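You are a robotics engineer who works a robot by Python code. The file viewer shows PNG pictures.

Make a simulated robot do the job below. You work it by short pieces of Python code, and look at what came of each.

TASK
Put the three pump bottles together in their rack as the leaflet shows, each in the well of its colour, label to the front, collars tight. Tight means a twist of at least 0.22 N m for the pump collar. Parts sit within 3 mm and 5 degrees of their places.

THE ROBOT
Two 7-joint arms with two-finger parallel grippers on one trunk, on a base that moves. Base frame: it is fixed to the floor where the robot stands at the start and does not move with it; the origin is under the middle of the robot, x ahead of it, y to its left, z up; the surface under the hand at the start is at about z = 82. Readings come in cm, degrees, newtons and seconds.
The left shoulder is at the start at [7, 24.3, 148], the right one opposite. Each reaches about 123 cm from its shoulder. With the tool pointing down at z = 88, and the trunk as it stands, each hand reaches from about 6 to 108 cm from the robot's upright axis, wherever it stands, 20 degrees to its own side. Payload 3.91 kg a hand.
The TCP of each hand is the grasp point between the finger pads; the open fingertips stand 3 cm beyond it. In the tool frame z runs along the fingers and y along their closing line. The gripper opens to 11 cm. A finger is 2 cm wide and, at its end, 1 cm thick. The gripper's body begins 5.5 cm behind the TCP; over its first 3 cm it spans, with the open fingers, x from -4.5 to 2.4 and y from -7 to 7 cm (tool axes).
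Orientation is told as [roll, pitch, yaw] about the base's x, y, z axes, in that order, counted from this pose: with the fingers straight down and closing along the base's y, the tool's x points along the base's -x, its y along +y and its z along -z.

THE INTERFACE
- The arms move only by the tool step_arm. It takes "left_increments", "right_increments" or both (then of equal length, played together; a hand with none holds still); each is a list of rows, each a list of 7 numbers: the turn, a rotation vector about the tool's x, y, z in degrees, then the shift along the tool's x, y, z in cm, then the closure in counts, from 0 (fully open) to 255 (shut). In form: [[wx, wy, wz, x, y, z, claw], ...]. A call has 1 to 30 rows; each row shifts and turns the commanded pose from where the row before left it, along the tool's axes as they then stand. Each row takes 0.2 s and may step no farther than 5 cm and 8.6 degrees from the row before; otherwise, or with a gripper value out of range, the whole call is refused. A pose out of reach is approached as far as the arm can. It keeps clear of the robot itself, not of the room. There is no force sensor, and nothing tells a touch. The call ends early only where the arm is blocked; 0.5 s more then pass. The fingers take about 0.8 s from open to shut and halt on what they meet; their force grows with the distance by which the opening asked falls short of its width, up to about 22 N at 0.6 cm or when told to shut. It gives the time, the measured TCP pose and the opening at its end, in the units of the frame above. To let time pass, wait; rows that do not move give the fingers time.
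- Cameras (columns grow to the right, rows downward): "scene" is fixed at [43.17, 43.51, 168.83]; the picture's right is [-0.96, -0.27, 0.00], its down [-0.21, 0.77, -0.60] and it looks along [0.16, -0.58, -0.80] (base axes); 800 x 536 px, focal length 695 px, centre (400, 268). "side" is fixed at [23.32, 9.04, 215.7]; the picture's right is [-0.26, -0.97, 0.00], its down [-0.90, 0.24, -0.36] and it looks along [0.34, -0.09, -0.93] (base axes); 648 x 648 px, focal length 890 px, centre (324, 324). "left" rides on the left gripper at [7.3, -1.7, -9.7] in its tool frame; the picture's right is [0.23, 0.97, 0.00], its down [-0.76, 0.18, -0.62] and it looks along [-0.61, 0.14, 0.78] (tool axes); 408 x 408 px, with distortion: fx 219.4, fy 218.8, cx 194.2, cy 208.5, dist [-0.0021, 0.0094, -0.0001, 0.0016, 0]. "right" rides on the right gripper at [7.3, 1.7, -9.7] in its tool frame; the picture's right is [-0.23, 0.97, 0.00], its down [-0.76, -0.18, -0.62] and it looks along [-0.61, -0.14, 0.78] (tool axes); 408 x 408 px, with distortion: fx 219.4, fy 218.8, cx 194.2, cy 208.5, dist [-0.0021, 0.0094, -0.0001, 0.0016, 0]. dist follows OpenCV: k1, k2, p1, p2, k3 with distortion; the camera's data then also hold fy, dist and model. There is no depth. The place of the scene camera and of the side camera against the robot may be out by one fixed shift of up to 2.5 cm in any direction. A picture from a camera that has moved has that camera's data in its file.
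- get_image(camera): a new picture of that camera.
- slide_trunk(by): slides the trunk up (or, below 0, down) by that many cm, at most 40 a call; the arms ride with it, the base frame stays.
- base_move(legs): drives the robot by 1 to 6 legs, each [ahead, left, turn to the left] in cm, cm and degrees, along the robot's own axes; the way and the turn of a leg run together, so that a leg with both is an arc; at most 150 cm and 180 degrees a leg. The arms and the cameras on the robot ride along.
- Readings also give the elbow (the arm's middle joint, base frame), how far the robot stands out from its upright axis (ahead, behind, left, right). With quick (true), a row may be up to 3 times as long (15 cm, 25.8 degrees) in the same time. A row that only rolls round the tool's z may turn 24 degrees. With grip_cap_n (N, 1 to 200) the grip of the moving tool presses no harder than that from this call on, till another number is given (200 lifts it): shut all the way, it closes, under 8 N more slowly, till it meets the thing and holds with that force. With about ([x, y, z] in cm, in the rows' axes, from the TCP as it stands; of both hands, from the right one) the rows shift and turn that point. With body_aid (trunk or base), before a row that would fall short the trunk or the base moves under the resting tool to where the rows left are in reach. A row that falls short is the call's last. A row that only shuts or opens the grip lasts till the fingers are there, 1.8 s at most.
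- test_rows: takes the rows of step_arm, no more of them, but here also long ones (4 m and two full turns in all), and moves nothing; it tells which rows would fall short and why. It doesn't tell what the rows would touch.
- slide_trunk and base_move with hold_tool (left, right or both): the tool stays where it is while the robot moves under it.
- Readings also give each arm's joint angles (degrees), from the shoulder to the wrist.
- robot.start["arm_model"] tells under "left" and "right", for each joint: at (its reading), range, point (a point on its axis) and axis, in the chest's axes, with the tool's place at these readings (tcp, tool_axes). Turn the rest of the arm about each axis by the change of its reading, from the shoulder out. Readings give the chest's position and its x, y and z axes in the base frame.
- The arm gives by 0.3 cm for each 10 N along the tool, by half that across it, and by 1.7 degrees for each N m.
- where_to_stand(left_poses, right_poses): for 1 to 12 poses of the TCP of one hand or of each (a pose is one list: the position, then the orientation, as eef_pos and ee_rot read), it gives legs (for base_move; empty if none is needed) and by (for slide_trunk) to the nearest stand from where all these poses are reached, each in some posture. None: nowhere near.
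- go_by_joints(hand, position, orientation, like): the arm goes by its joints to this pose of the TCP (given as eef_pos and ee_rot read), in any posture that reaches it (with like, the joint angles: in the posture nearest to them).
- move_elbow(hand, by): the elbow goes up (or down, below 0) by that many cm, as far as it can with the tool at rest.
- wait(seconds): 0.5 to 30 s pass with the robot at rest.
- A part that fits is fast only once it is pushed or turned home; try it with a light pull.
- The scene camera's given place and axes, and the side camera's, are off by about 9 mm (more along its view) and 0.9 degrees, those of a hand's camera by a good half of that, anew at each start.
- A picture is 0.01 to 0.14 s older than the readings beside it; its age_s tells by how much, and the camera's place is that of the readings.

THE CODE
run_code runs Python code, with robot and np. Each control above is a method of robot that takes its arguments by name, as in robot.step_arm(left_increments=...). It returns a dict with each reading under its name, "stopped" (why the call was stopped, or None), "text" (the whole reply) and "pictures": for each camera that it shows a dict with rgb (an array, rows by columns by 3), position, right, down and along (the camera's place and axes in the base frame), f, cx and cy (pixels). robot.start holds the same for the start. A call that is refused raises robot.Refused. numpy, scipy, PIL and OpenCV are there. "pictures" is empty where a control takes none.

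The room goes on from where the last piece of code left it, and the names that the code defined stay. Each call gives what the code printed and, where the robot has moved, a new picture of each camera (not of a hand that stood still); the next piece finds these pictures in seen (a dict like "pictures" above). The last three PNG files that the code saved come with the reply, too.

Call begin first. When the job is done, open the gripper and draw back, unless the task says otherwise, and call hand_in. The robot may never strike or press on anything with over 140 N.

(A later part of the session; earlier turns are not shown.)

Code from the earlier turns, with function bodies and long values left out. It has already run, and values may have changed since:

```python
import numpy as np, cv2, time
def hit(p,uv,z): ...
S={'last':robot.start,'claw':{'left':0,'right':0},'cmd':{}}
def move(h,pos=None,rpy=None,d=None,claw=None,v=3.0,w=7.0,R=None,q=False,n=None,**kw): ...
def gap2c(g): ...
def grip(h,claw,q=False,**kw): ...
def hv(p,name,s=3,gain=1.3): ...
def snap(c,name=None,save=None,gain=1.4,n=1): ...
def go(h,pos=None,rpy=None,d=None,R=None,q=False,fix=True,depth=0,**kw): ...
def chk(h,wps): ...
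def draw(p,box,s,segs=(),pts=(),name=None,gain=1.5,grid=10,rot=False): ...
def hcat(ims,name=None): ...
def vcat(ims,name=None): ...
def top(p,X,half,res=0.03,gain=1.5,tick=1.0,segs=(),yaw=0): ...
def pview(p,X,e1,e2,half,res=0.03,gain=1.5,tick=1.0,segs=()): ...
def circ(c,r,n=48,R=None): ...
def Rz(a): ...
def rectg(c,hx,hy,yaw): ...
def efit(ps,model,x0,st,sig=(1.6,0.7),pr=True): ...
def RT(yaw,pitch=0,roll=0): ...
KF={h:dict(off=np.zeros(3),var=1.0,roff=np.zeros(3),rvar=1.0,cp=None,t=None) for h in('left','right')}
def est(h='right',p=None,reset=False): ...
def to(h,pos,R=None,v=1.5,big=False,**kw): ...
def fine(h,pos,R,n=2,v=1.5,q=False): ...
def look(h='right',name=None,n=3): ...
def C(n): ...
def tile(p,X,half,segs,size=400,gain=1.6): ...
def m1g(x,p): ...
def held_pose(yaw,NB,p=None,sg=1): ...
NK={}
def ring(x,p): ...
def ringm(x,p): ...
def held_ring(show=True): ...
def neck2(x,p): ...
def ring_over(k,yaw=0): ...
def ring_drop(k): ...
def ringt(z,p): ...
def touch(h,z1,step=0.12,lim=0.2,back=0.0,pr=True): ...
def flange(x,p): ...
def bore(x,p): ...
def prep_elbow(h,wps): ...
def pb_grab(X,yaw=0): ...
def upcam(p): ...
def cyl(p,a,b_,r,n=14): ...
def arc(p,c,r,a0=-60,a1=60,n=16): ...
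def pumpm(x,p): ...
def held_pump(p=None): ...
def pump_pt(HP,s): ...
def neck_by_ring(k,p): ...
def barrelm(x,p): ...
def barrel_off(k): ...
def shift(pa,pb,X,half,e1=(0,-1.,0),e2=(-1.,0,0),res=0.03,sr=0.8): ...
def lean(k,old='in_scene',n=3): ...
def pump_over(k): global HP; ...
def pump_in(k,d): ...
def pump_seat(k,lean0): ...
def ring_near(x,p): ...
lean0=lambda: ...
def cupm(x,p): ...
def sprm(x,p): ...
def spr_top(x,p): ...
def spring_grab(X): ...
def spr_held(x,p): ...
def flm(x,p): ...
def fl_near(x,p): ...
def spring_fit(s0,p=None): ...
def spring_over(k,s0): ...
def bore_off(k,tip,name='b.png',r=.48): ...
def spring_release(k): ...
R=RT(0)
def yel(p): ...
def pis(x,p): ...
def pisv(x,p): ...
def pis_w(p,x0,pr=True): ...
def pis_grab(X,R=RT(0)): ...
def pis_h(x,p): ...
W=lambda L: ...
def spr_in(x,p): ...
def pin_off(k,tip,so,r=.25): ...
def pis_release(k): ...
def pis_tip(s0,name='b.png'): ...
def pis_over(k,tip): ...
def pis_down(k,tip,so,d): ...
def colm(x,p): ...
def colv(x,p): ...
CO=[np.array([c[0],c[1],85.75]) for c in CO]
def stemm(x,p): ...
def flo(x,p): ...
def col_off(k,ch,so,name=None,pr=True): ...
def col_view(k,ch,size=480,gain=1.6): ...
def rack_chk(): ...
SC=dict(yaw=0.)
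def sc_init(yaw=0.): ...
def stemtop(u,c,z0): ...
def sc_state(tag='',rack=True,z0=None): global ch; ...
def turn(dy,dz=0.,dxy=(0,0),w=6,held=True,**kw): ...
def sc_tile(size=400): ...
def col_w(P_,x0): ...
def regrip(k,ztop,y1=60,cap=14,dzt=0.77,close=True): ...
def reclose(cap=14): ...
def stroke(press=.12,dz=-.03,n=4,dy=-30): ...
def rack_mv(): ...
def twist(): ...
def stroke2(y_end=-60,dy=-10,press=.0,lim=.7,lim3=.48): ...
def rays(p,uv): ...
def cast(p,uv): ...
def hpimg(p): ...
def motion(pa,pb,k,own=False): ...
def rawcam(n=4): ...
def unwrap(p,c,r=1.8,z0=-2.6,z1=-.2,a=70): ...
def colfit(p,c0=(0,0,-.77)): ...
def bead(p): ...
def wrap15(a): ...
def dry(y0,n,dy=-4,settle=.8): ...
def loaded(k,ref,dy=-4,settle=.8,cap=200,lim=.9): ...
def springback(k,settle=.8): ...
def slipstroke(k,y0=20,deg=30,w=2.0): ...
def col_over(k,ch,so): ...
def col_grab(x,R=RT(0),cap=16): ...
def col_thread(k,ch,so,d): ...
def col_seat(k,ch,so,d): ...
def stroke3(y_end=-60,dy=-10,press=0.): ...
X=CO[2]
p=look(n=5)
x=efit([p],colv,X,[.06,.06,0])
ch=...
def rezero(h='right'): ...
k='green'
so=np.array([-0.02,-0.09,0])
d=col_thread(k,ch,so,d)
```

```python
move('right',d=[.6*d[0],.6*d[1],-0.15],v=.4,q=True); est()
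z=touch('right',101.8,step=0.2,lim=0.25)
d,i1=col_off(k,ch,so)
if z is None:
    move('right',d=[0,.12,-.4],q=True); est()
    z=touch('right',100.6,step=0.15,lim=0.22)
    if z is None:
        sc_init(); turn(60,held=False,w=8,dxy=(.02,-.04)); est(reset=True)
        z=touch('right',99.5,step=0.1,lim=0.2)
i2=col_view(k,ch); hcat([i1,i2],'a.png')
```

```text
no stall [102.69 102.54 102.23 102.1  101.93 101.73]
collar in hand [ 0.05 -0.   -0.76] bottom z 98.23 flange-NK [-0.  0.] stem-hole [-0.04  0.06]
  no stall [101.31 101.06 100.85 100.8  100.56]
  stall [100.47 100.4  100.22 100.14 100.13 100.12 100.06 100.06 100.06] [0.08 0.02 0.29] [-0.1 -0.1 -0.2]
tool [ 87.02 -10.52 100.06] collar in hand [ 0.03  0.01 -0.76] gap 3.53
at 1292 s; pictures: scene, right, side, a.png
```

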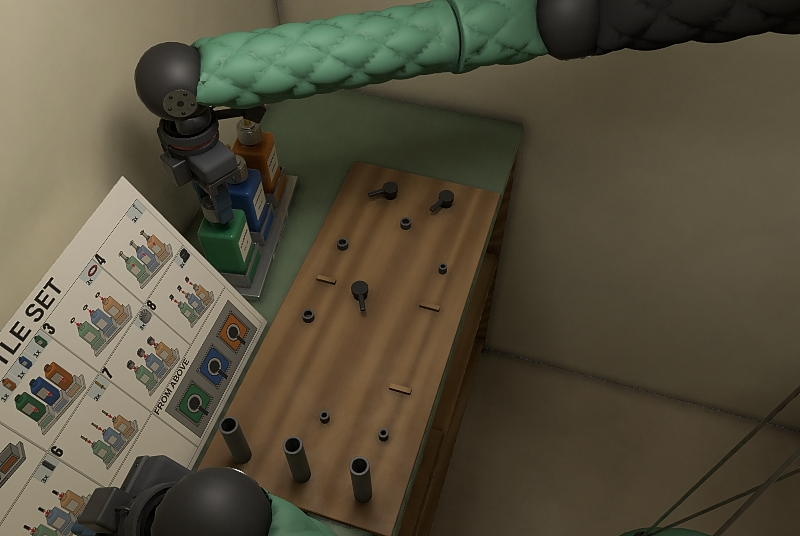

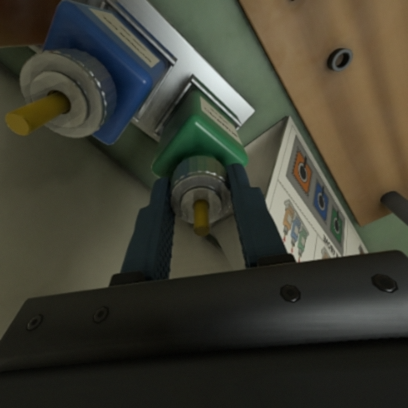

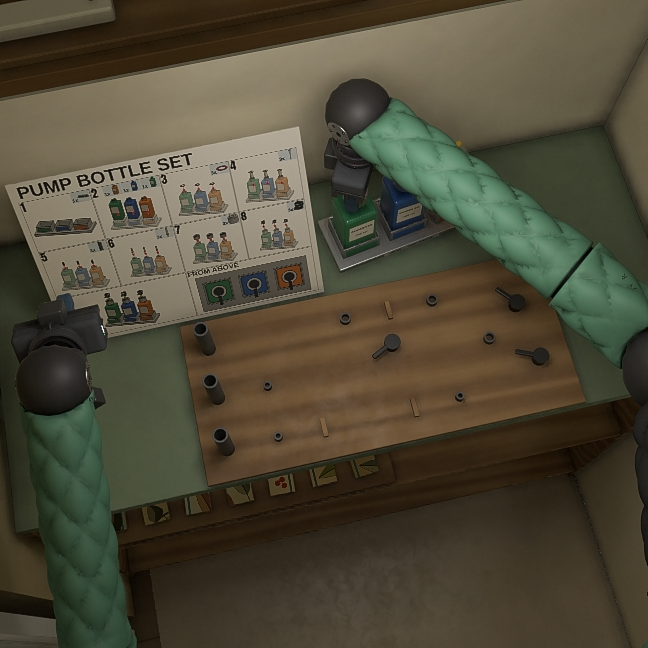

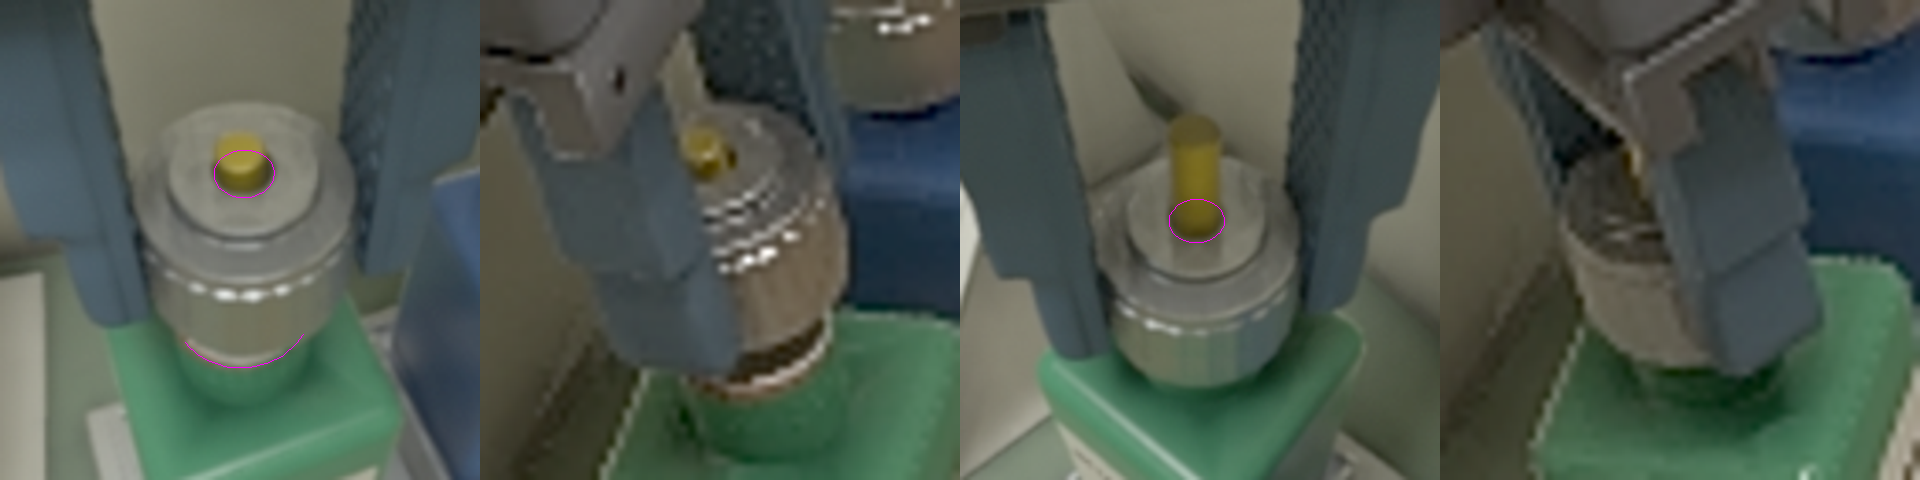

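```python
x=np.r_[NK[k][:2],99.3]; ims=[]; SC['st']=2.25
for i in range(4):
    why=stroke3(press=.12 if i<2 else .0,dy=-15)
    if why: break
    x,s=regrip(k,99.3-.1*(i+1)); ims.append(SC['ims'][1])
SC['st']=SC['hs'][1]; sc_state('now'); hcat(ims[-3:]+[sc_tile()],'a.png'); print(S['last']['right_elbow'])
```

```text
tot 120.0 twist mean 0.29 max 0.44 slip [ 0.   0.3 -0.2  0.3  0.9  0.4  0.6  0.3] dz 0.14 gap 3.53
free: tot 120 collar [-0.03 -0.11 99.29] stem out [2.26 2.14]  rack L(side) [0. 0.] 0.99 L(scene) [0. 0.] 0.97 R(scene) [-0.03  0.04] 0.76
tot 240.0 twist mean 0.06 max 0.3 slip [ 0.   0.1 -0.   0.4  0.4  0.2  0.3  0.4] dz 0.19 gap 3.52
free: tot 240 collar [ 0.06 -0.05 99.15] stem out [2.39 2.27]  rack L(side) [0. 0.] 0.99 L(scene) [0. 0.] 0.97 R(scene) [-0.03  0.04] 0.75
tot 360.0 twist mean 0.07 max 0.25 slip [0.  0.3 0.7 0.1 0.2 0.6 0.3 0.6] dz 0.12 gap 3.5
free: tot 360 collar [-0.06  0.02 99.03] stem out [2.39 2.43]  rack L(side) [0. 0.] 0.99 L(scene) [0. 0.] 0.97 R(scene) [-0.03  0.05] 0.75
tot 480.0 twist mean 0.12 max 0.18 slip [ 0.  -0.  -0.2  1.  -0.1  0.3  0.8  0.8] dz 0.07 gap 3.48
free: tot 480 collar [ 0.01 -0.03 99.03] stem out [2.47 2.55]  rack L(side) [0. 0.] 0.99 L(scene) [0. 0.] 0.97 R(scene) [-0.03  0.05] 0.75
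now yaw 60 tot 480 z 99.76 dev [-0.01  0.1  -0.01] [-0.3  -0.13 -0.08] col [-0.01 -0.98] top 98.78 stem out 2.60 gap 3.46  rack L(side) [0. 0.] 0.99 L(scene) [0. 0.] 0.97 R(scene) [-0.04  0.05] 0.75
[43.35, -36.46, 119.77]
at 1346 s; pictures: scene, side, a.png
```

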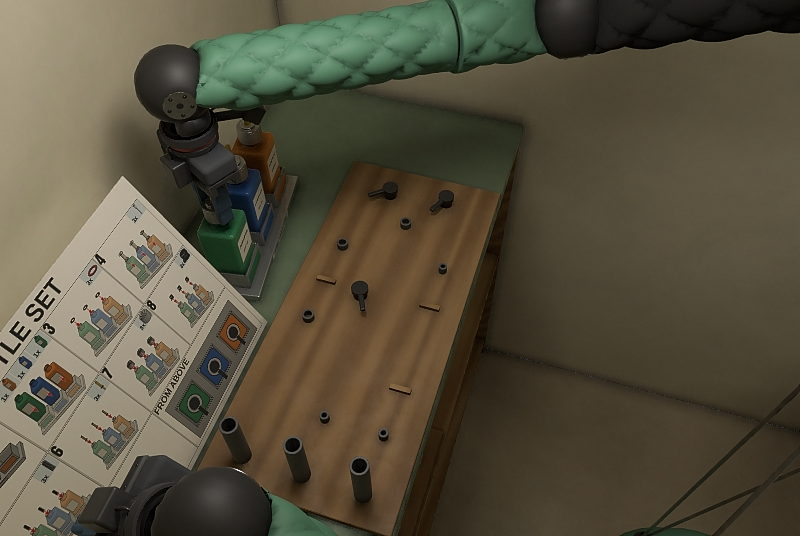

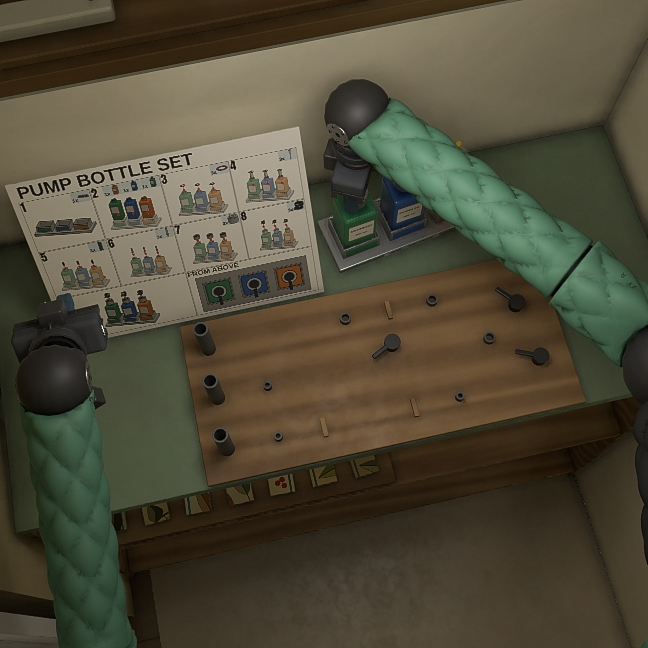

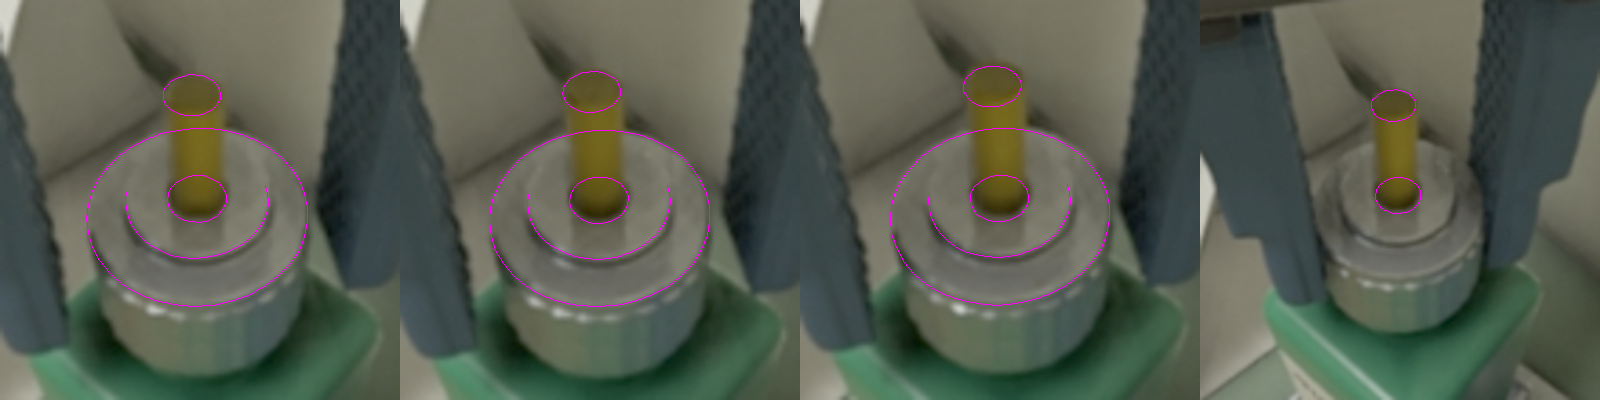

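```python
ims=[]
for i in range(6):
    why=stroke3(dy=-15 if SC['tot']<900 else -10)
    if why: break
    x,s=regrip(k,max(98.4,99.3-SC['tot']/1200)); ims.append(SC['ims'][1])
SC['st']=SC['hs'][1]; sc_state('now'); hcat(ims[-3:]+[sc_tile()],'a.png'); print(S['last']['right_elbow'])
if why=='twist': springback(k)
```

```text
tot 600.0 twist mean 0.18 max 0.44 slip [ 0.   0.2 -0.3  0.7  0.3  0.2  0.5  0.7] dz 0.12 gap 3.45
free: tot 600 collar [ 0.04 -0.08 98.96] stem out [2.6  2.66]  rack L(side) [0. 0.] 0.99 L(scene) [0. 0.] 0.97 R(scene) [-0.03  0.03] 0.74
tot 720.0 twist mean 0.04 max 0.21 slip [ 0.   0.2 -0.1 -0.2  0.4  0.7  0.3  0.4] dz 0.06 gap 3.44
free: tot 720 collar [-0.04 -0.05 98.82] stem out [2.77 2.71]  rack L(side) [0. 0.] 0.99 L(scene) [0. 0.] 0.97 R(scene) [-0.03  0.04] 0.74
tot 840.0 twist mean -0.19 max 0.04 slip [ 0.   0.1  0.2 -0.   0.1  0.5  0.3  0.5] dz 0.08 gap 3.45
free: tot 840 collar [ 0.01 -0.01 98.74] stem out [2.84 2.82]  rack L(side) [0. 0.] 0.99 L(scene) [0. 0.] 0.97 R(scene) [-0.03  0.04] 0.75
tot 960.0 twist mean -0.06 max 0.13 slip [0.  0.4 0.2 0.6 0.2 0.4 0.4 0.2] dz 0.04 gap 3.46
free: tot 960 collar [-0.04 -0.03 98.54] stem out [2.95 2.91]  rack L(side) [0. 0.] 0.99 L(scene) [0. 0.] 0.98 R(scene) [-0.04  0.05] 0.74
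tot 1080.0 twist mean 0.13 max 0.46 slip [ 0.   0.3  0.3 -0.1 -0.   0.3  0.4 -0.2  0.2  0.4  0.2  0.3] dz 0.29 gap 3.44
free: tot 1080 collar [ 0.03 -0.05 98.46] stem out [3.06 2.98]  rack L(side) [0. 0.] 0.99 L(scene) [0. 0.] 0.97 R(scene) [-0.04  0.05] 0.74
tot 1110.0 yaw 30.0 TIGHT? [0.32 0.35 0.21] slip [ 0.   3.  -6.5]
now yaw 30 tot 1110 z 99.27 dev [-0.04  0.02  0.06] [0.02 0.03 0.24] col [-0.  -0.9] top 98.37 stem out 3.01 gap 3.57  rack L(side) [0. 0.] 0.99 L(scene) [0. 0.] 0.97 R(scene) [-0.03  0.04] 0.76
[42.78, -35.27, 118.12]
yaw 30 gap 3.57 hold 0.01 open -0.34 | beads -3.11 -3.15 -2.49 world -2.49 | tilt [0.16 0.14] shift [-0.09  0.04 -0.04] j7 3.5 3.8
at 1420 s; pictures: scene, right, side, a.png
```

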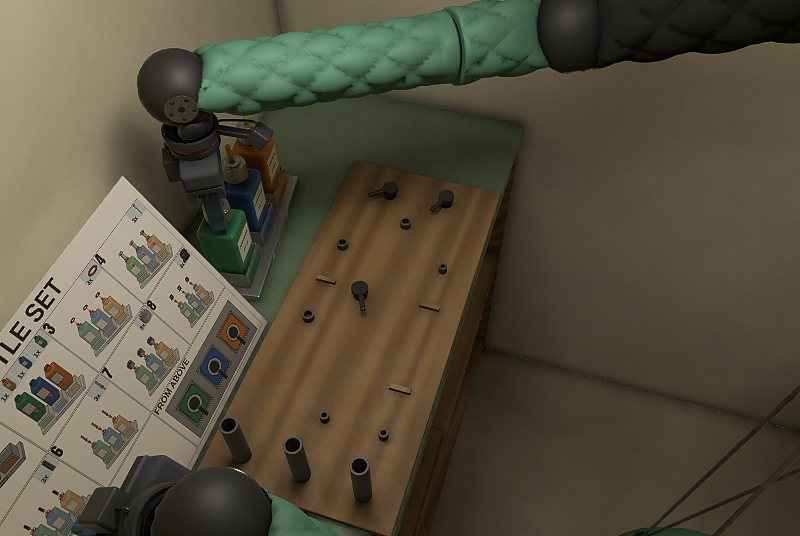

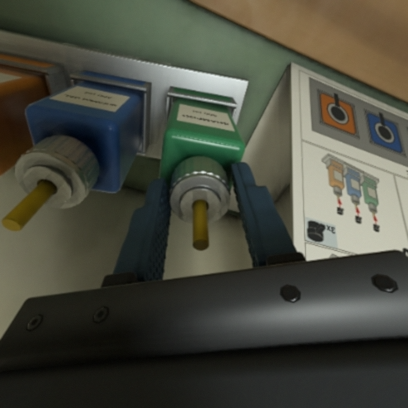

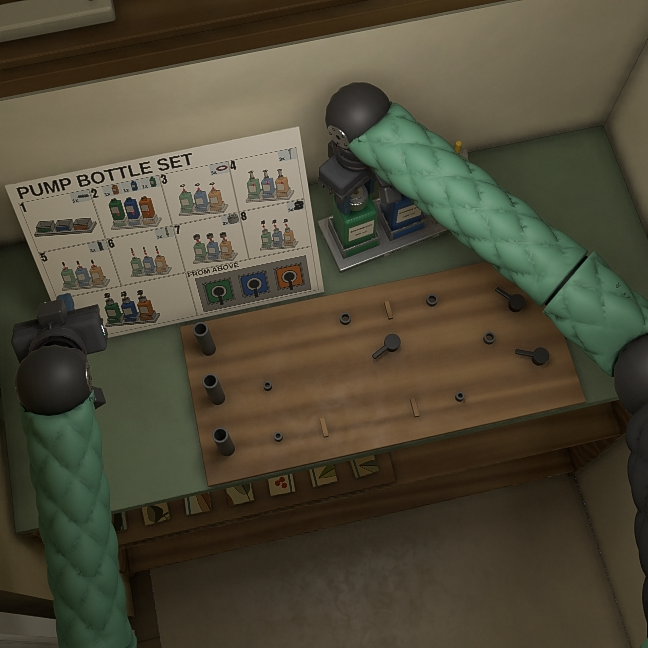

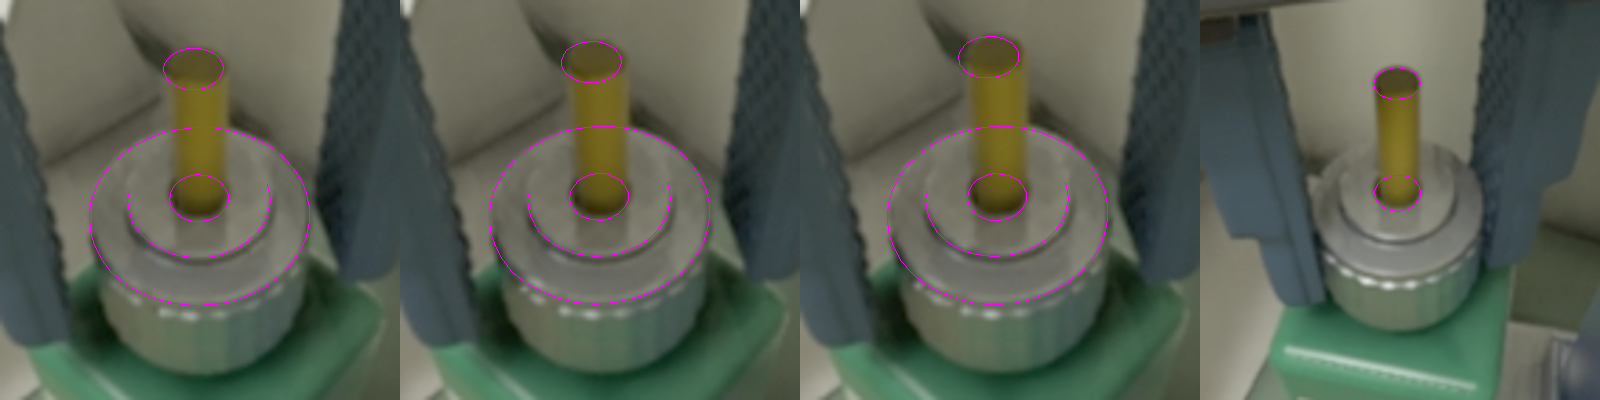

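```python
r1=slipstroke(k); r2=slipstroke(k); print(rack_chk())
grip('right',gap2c(4.7),q=True); turn(-SC['yaw'],held=False); move('right',d=[0,0,7],v=1.5,q=True); est(reset=True); rezero()
V7={}
for kk in('green','blue','orange'):
    go('right',[NK[kk][0],NK[kk][1],106],R=RT(0),v=2.5,q=True); est(); V7[kk]=look('right','c_'+kk,n=6)
go('right',[78,-19,104],[0,-25,0],v=2.5,q=True); est(); grip('right',gap2c(9),q=True); V7['front']=look('right','c_front',n=6); grip('right',gap2c(4),q=True)
go('right',[70,-19,99],[0,-10,0],v=2.5,q=True); V7['sc']=C(snap('scene','c_sc',n=8)); V7['sd']=C(snap('side','c_sd',n=8))
hcat([draw(V7['front'],(60,60,350,300),2.6,[],gain=1.5,grid=0,rot=True),draw(V7['sc'],(180,95,300,305),3,[],gain=1.6,grid=0)],'a.png')
```

```text
start world -2.51 collar advance [ 1.2  3.3  7.  10.5 15.2 16.6] twist [0.42 0.83 0.9  0.67 1.32 0.65]
yaw -10 gap 3.52 hold -0.39 open -0.50 | beads 5.70 5.68 6.39 world -3.61 | tilt [0.17 0.07] shift [ 0.01 -0.05  0.03] j7 40.6 41.3
start world -4.39 collar advance [1.8 2.9 2.8 3.5 2.8 4.8] twist [ 0.68  0.59  0.32  0.51 -0.13  0.8 ]
yaw -10 gap 3.48 hold -0.36 open -0.43 | beads 0.61 0.56 1.33 world 6.33 | tilt [ 0.1  -0.47] shift [-0.05 -0.    0.01] j7 40.2 41.1
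 rack L(side) [0. 0.] 0.99 L(scene) [0. 0.] 0.97 R(scene) [-0.03  0.03] 0.8
at 1455 s; pictures: scene, right, side, a.png
```

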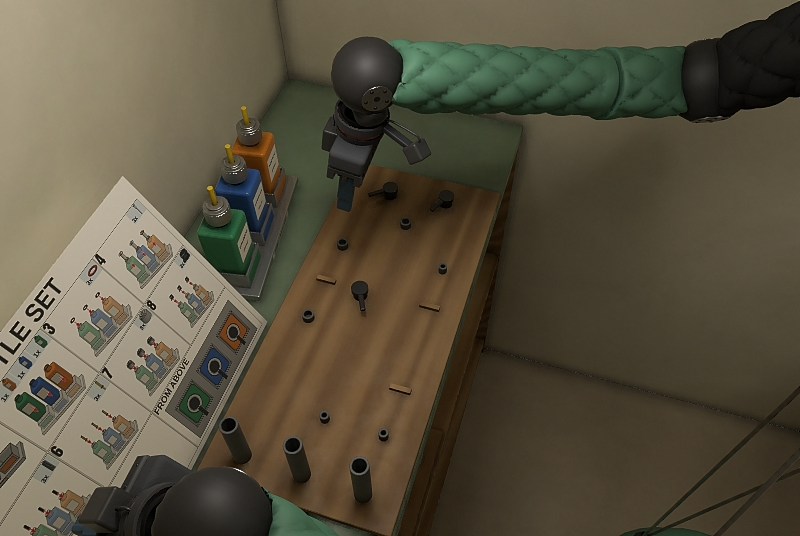

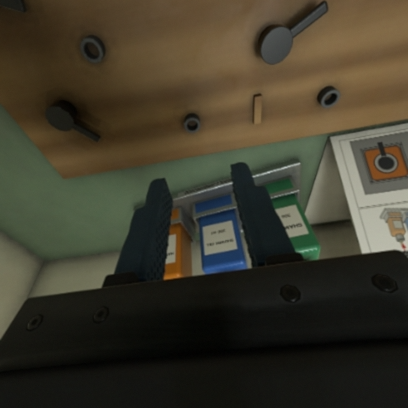

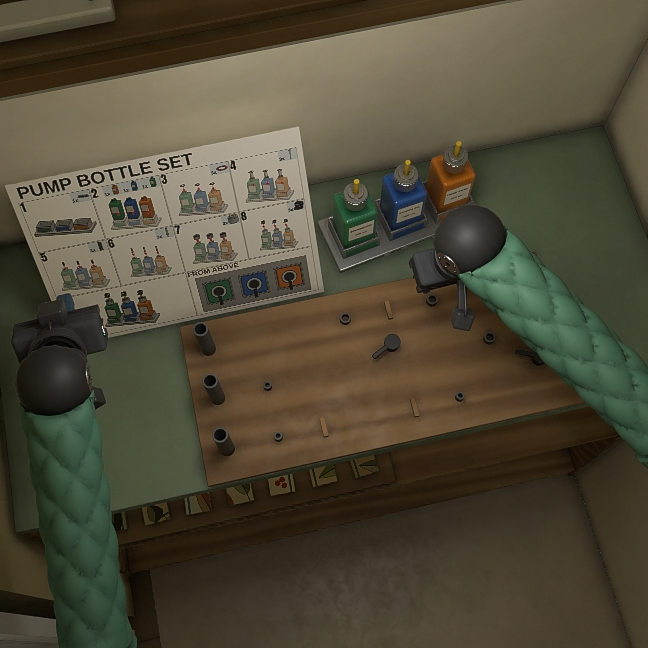

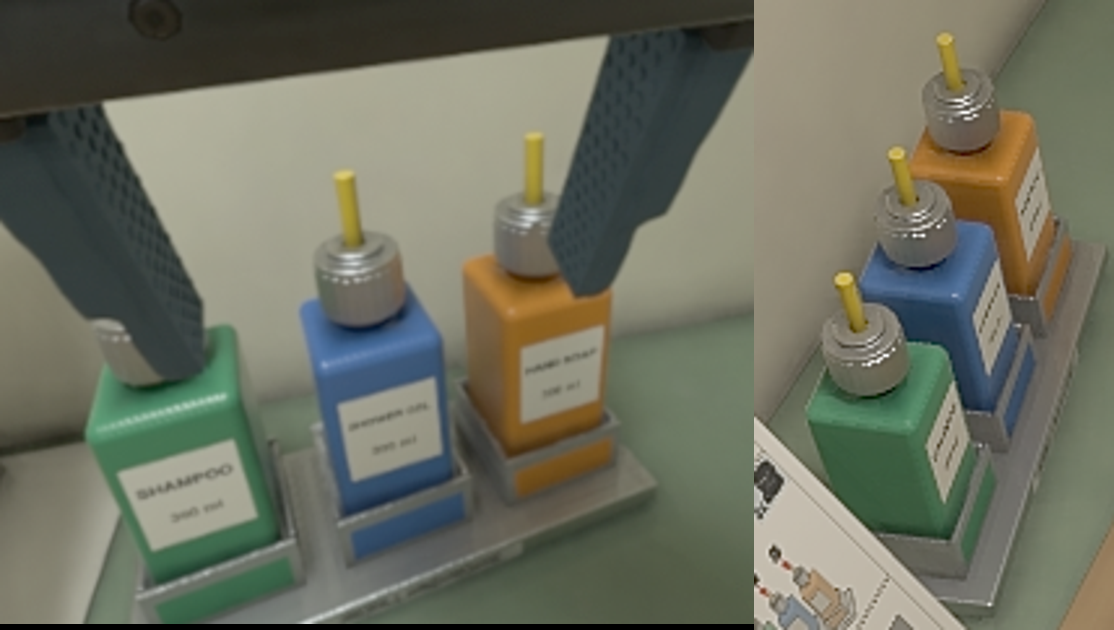

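```python
def stem2(x,p):
    a=np.array(x[:3]); b=np.array([x[3],x[4],x[2]-2.7])
    return [(circ(a,.39,24),'edge')]+[(L,'edge') for L in cyl(p,a+(b-a)*.1,a+(b-a)*.85,.375,14)]
rows=[];CF={};SF={}
for kk,names in dict(green=['green','blue','sc','sd'],blue=['blue','green','orange','front','sc','sd'],orange=['orange','blue','green','sc','sd']).items():
    P_=[V7[n_] for n_ in names]; n=NK[kk]
    c=efit(P_,colv,[n[0],n[1],98.4],[.06,.06,.08],sig=(1.6,.7),pr=False); Q_=[]
    for p in P_:
        f=efit([p],colv,c,[.04,.04,0],sig=(1.2,.7),pr=False); q=dict(p); q['position']=np.array(p['position'])-(f-c); Q_.append(q)
    s=efit(Q_+[yel(p) for p in Q_],stem2,[c[0],c[1],c[2]+3.03,c[0],c[1]],[.05,.05,.05,.05,.05],sig=(1.2,.7),pr=False)
    CF[kk]=c; SF[kk]=s; print(kk,'collar',c,c[:2]-n[:2],'stem top',s[:3]-c,'stem foot',s[3:5]-c[:2])
    rows.append(hcat([tile(p,c+[0,0,.8],3.2,[L for L,_ in stem2(s,p)+colv(c,p)],size=300) for p in Q_]))
vcat(rows,'a.png')
hcat([top(V7[kk],[*CF[kk][:2],94.55],4.4,0.017,tick=0,segs=[rectg([*CF[kk][:2],94.55],2.8,2.8,7.9)],yaw=7.9) for kk in NK],'b.png')
```

```text
green collar [ 87.1  -10.51  98.33] [ 0.09 -0.04] stem top [ 0.   -0.08  3.1 ] stem foot [ 0.02 -0.06]
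blue collar [ 88.26 -18.85  98.34] [0.01 0.02] stem top [0.03 0.01 3.04] stem foot [0.03 0.01]
orange collar [ 89.42 -27.19  98.26] [ 0.07 -0.15] stem top [0.03 0.01 3.05] stem foot [ 0.07 -0.01]
at 1455 s; pictures: a.png, b.png
```

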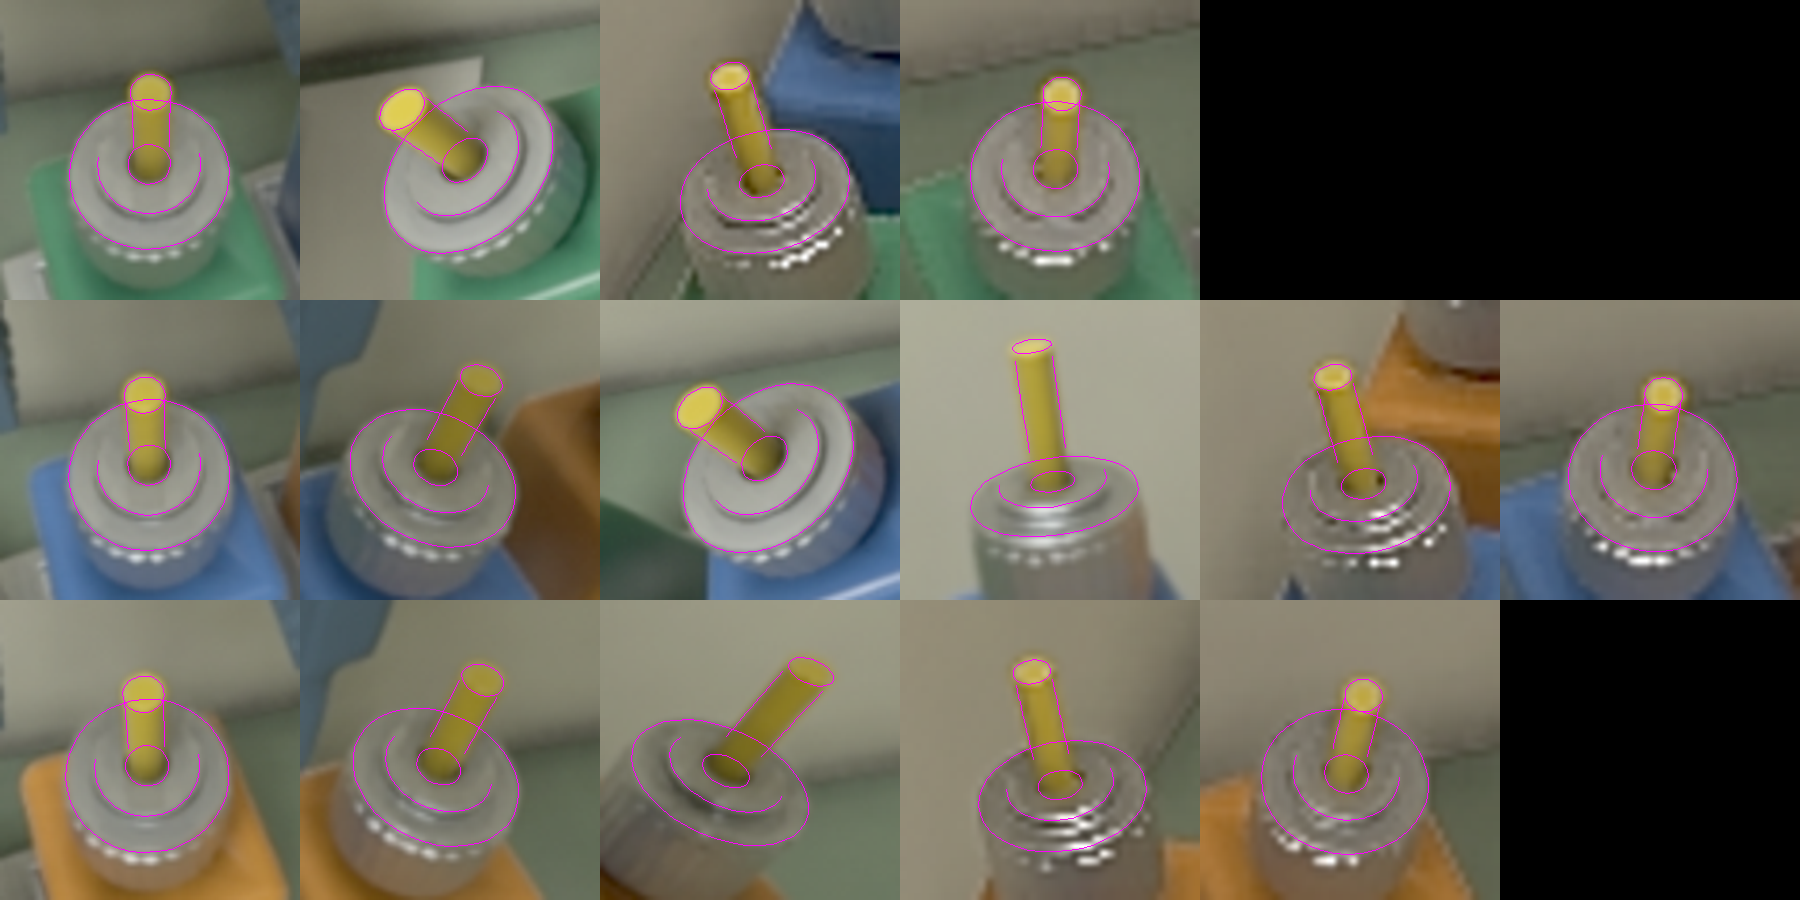

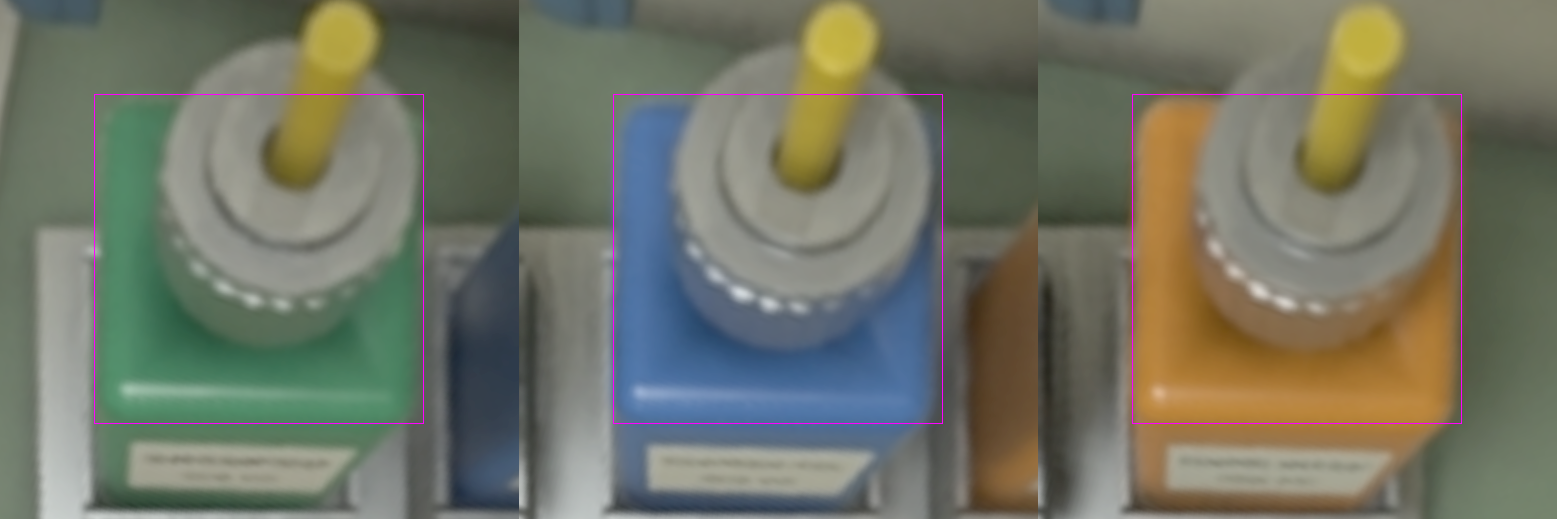

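```python
HD0=np.array([66.9,-11.4,84.2]); HP=[]
go('right',[60,-11,90.5],[0,-35,0],v=2.5,q=True); est(); HP.append(look('right','hd0a',n=6))
go('right',[66.8,-11.3,90],[0,0,0],v=2.5,q=True); est(); HP.append(look('right','hd0b',n=6))
go('right',[68,-6,90],[0,0,-50],v=2.5,q=True); est(); HP.append(look('right','hd0c',n=6))
go('right',[66,-17,90],[0,0,35],v=2.5); est(); HP.append(look('right','hd0d',n=6))
hcat([tile(p,HD0+[-.6,.8,0],3.6,[],size=470,gain=2.6) for p in HP],'a.png')
pl=snap('left',n=6); hv(pl,'b.png')
```

```text
t=1463.8 right pos [ 65.91 -17.24  89.9 ] rot [-0.2  0.2 35.1] gap 4.04 | err [-0.09 -0.24 -0.1 ] [-0.3  0.   0.1] | j [22, 36, -36, 100, 41, -96, 0] elb [23, -43, 107]
at 1464 s; pictures: scene, right, side, a.png, b.png
```

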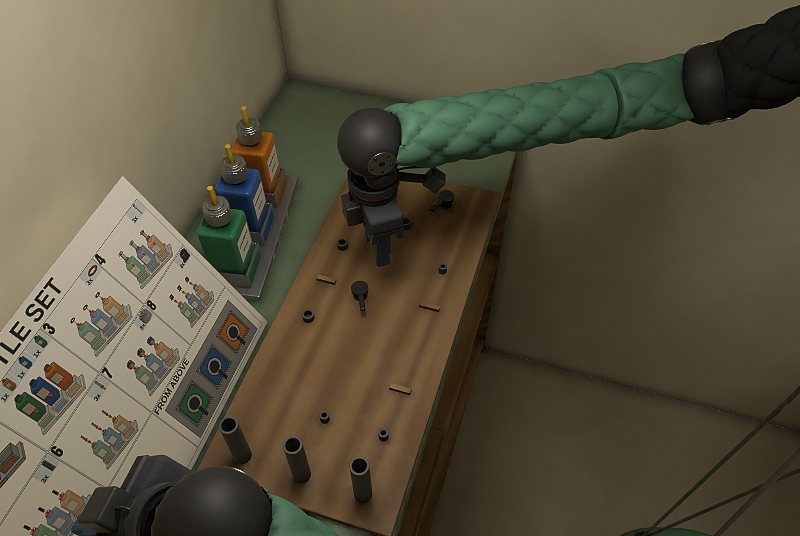

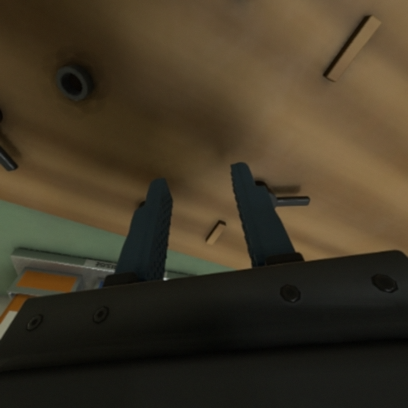

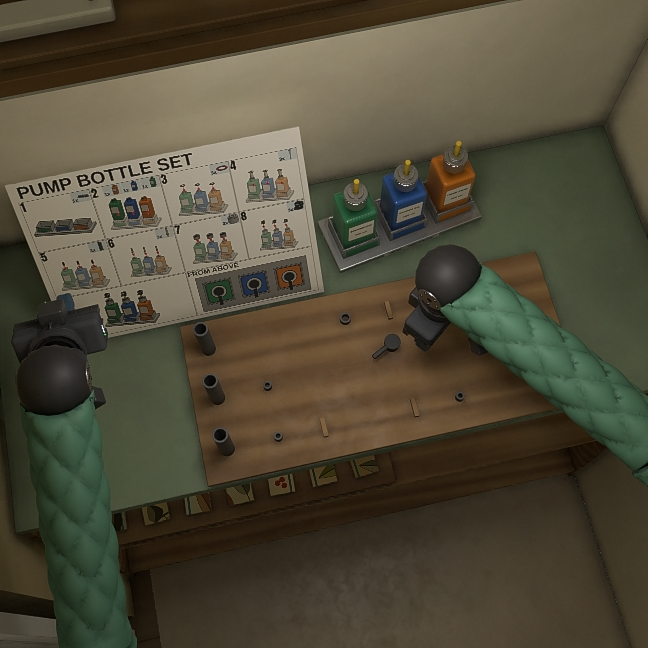

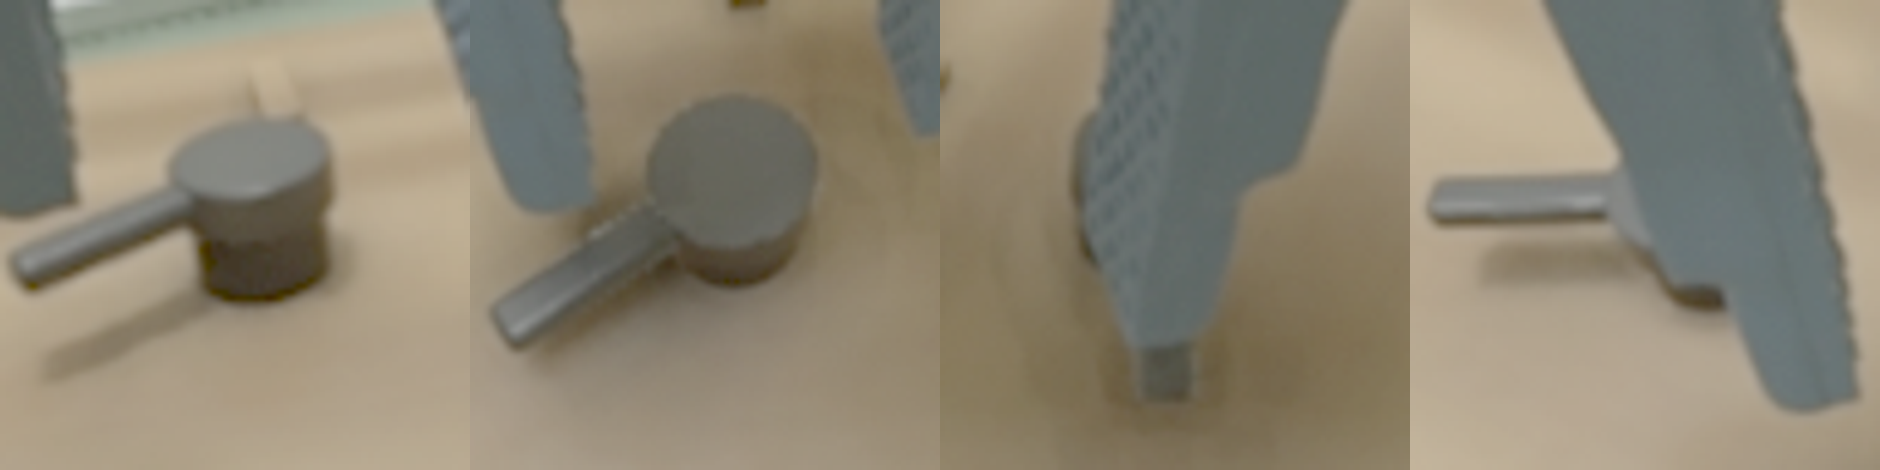

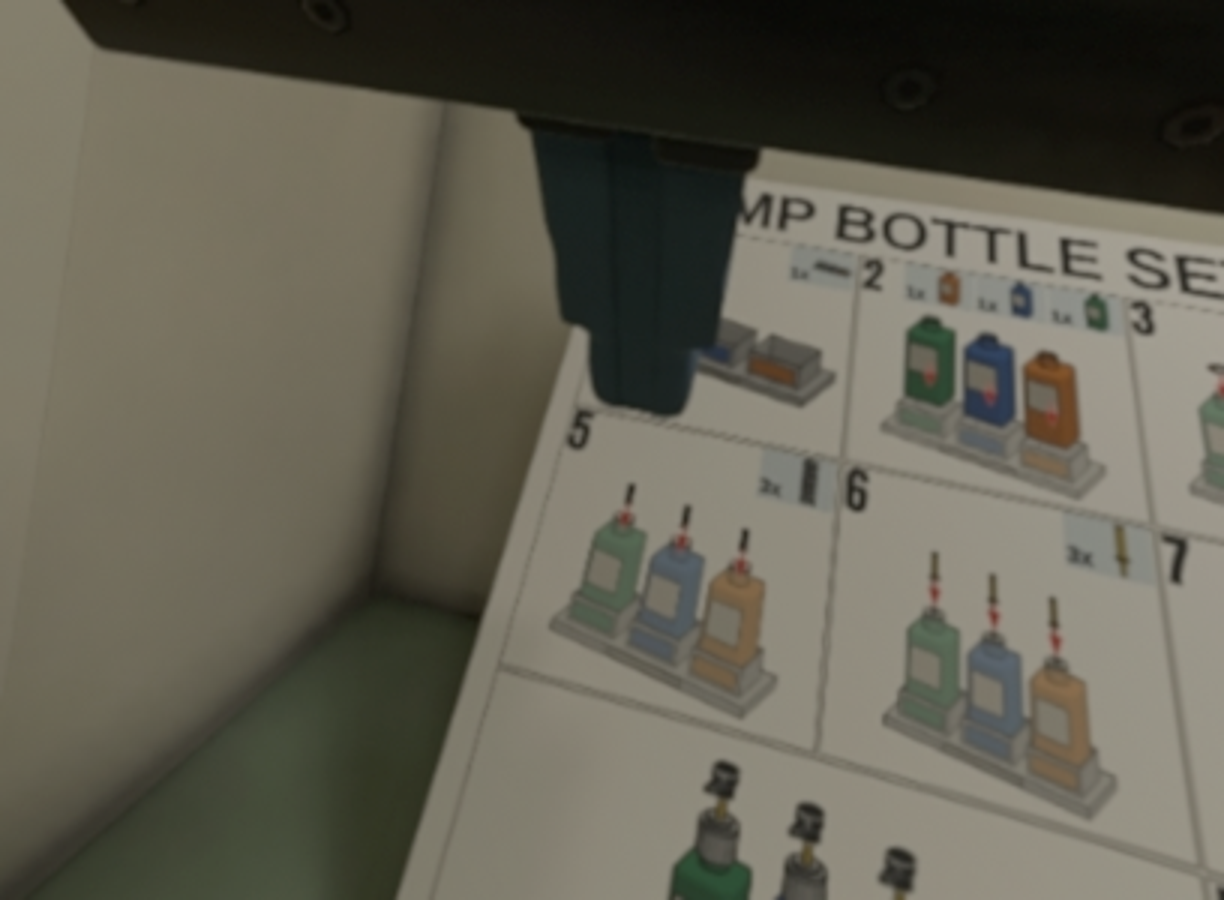

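```python
print(S['cmd']['left'],S['last']['left_eef_pos'],S['last']['left_elbow'])
chk('left',[([76,30,99],[0,-35,0]),([78,28.5,94],[0,-28,0])])
print(hit(V7['sd'],np.array([130,308]),88), [hit(V7['sd'],np.array(u),92) for u in[(201,330),(211,382),(221,435)]])
```

```text
(array([ 77.,  34., 104.]), array([[-0.64,  0.  ,  0.77],
       [ 0.  ,  1.  ,  0.  ],
       [-0.77,  0.  , -0.64]])) [77.08, 33.96, 103.91] [16.16, 39.77, 95.65]
[76, 30, 99] [0, -35, 0] j [ 12.   2.  -8. 105.  -1. -82.   8.] elb [18. 37. 96.] bad 0.0
[78, 28.5, 94] [0, -28, 0] j [ 15.   1.  -8.  97.  -1. -83.   8.] elb [20. 35. 97.] bad 0.0
[81.74 27.09 88.  ] [array([73.76, 16.89, 92.  ]), array([65.47, 17.11, 92.  ]), array([57.39, 17.36, 92.  ])]
at 1464 s; pictures: none, as the robot has not moved
```

```python
go('left',[76,30,99],[0,-35,0],v=2,fix=False); go('left',[77.5,28.5,94.5],[0,-28,0],v=1.5,fix=False)
pl=snap('left','leaf_final',n=10)
go('left',[74,31,103],[0,-40,0],v=2,fix=False)
hv(pl,'b.png')
```

```text
t=1465.3 left pos [75.82 30.01 99.01] rot [  0.5 -35.   -0.1] gap 0.0 | err [-0.18  0.01  0.01] [ 0.4 -0.   0.2] | j [12, 2, -8, 105, -1, -82, 8] elb [18, 37, 96]
t=1466.5 left pos [77.27 28.55 94.45] rot [  0.1 -28.1   0.1] gap 0.0 | err [-0.23  0.05 -0.05] [ 0.1 -0.1  0.1] | j [14, 1, -8, 98, -1, -84, 8] elb [20, 36, 97]
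t=1468.0 left pos [ 73.85  31.05 103.02] rot [  0.4 -39.7  -0.1] gap 0.0 | err [-0.15  0.05  0.02] [0.3 0.3 0.2] | j [10, 3, -7, 111, -1, -81, 8] elb [17, 38, 95]
at 1468 s; pictures: scene, left, side, b.png
```

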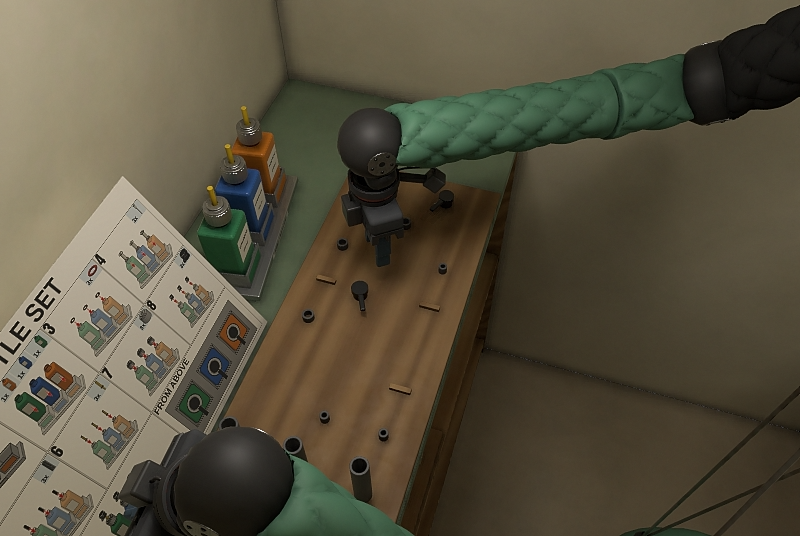

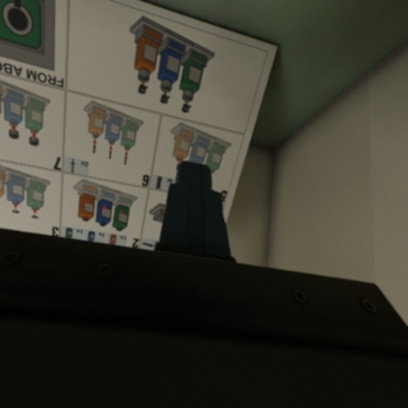

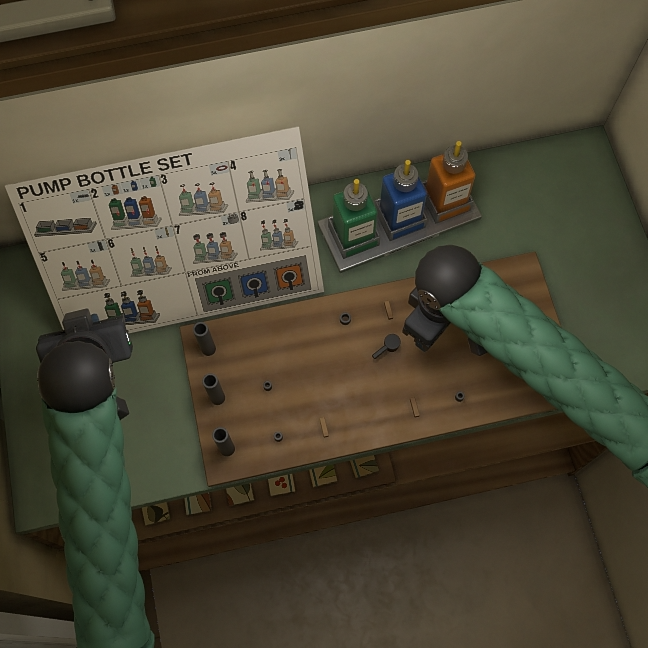

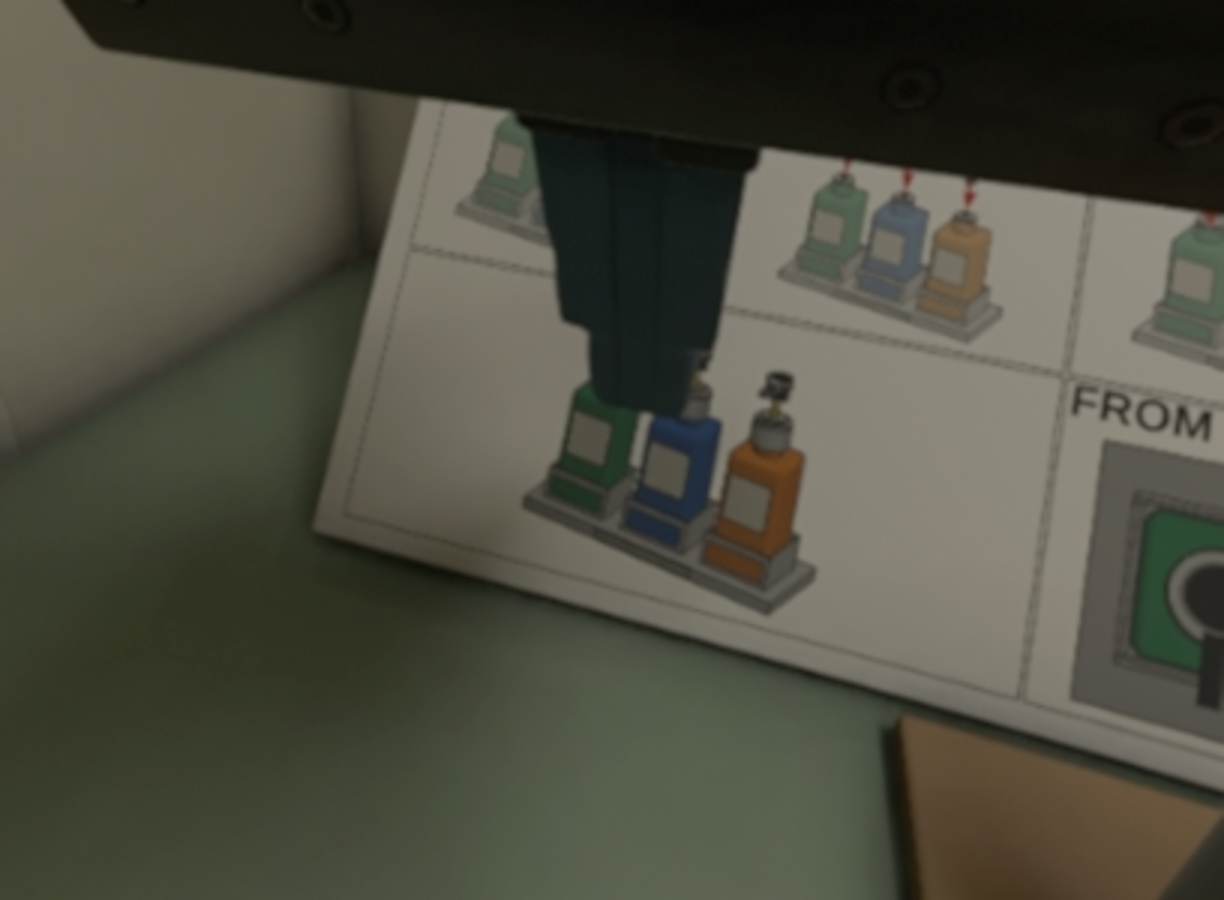

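```python
pl2=snap('left',n=12); e2=np.array([-.5,0,-.866]); ims=[]
for p,uv in((pl,(408-770/3,300-440/3)),(pl2,(168,72))):
    v=rays(p,np.array([uv],float))[0]; o=np.array(p['position']); nn=np.array([1,0,-.577]); X=o+v*((np.array([78.94,0,82.45])-o)@nn)/(v@nn); print(X)
    ims.append(pview(p,X,np.array([0,-1.,0]),e2,4.6 if p is pl2 else 3.5,res=0.01,gain=2.6,tick=0))
hcat(ims,'a.png')
def headm(x,p):
    c=np.array([x[0],x[1],x[2]]); r1,h1,r2,yaw,L,w,zn=x[3:10]; dv=Rz(yaw)@[1,0,0]; sv=Rz(yaw)@[0,1,0]
    out=[(circ(c,r1,40),'edge'),(arc(p,[c[0],c[1],83.08],r2,-60,60,14),'edge')]
    a=np.r_[c[:2],zn]+dv*1.6; b=np.r_[c[:2],zn]+dv*L
    out+=[(L_,'edge') for L_ in cyl(p,a,b,w,12)]
    return out
x0=[67.1,-11.4,85.1,1.25,.8,1.05,130,4.0,.36,84.7]
xh=efit(HP[:2],headm,x0,[.1,.1,.1,0,0,0,3,0,0,.1],sig=(2.2,1.4))
xh=efit(HP[:2]+[V7['sc'],V7['sd'],C('h_col3')],headm,xh,[.05,.05,.05,.03,0,.03,1,0,.02,.05],sig=(1.2,.7))
hcat([tile(p,HD0+[-.6,.8,0],3.6,[L for L,_ in headm(xh,p)],size=380,gain=2.6) for p in HP[:2]+[V7['sc'],V7['sd'],C('h_col3')]],'b.png')
```

```text
[82.19 25.06 88.08]
[81.92 27.52 87.62]
[ 66.83 -11.2   85.1    1.25   0.8    1.05 119.82   4.     0.36  84.11] score 1.723
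[ 66.96 -11.22  85.04   1.28   0.8    1.1  122.21   4.     0.35  84.13] score 1.839
at 1468 s; pictures: a.png, b.png
```

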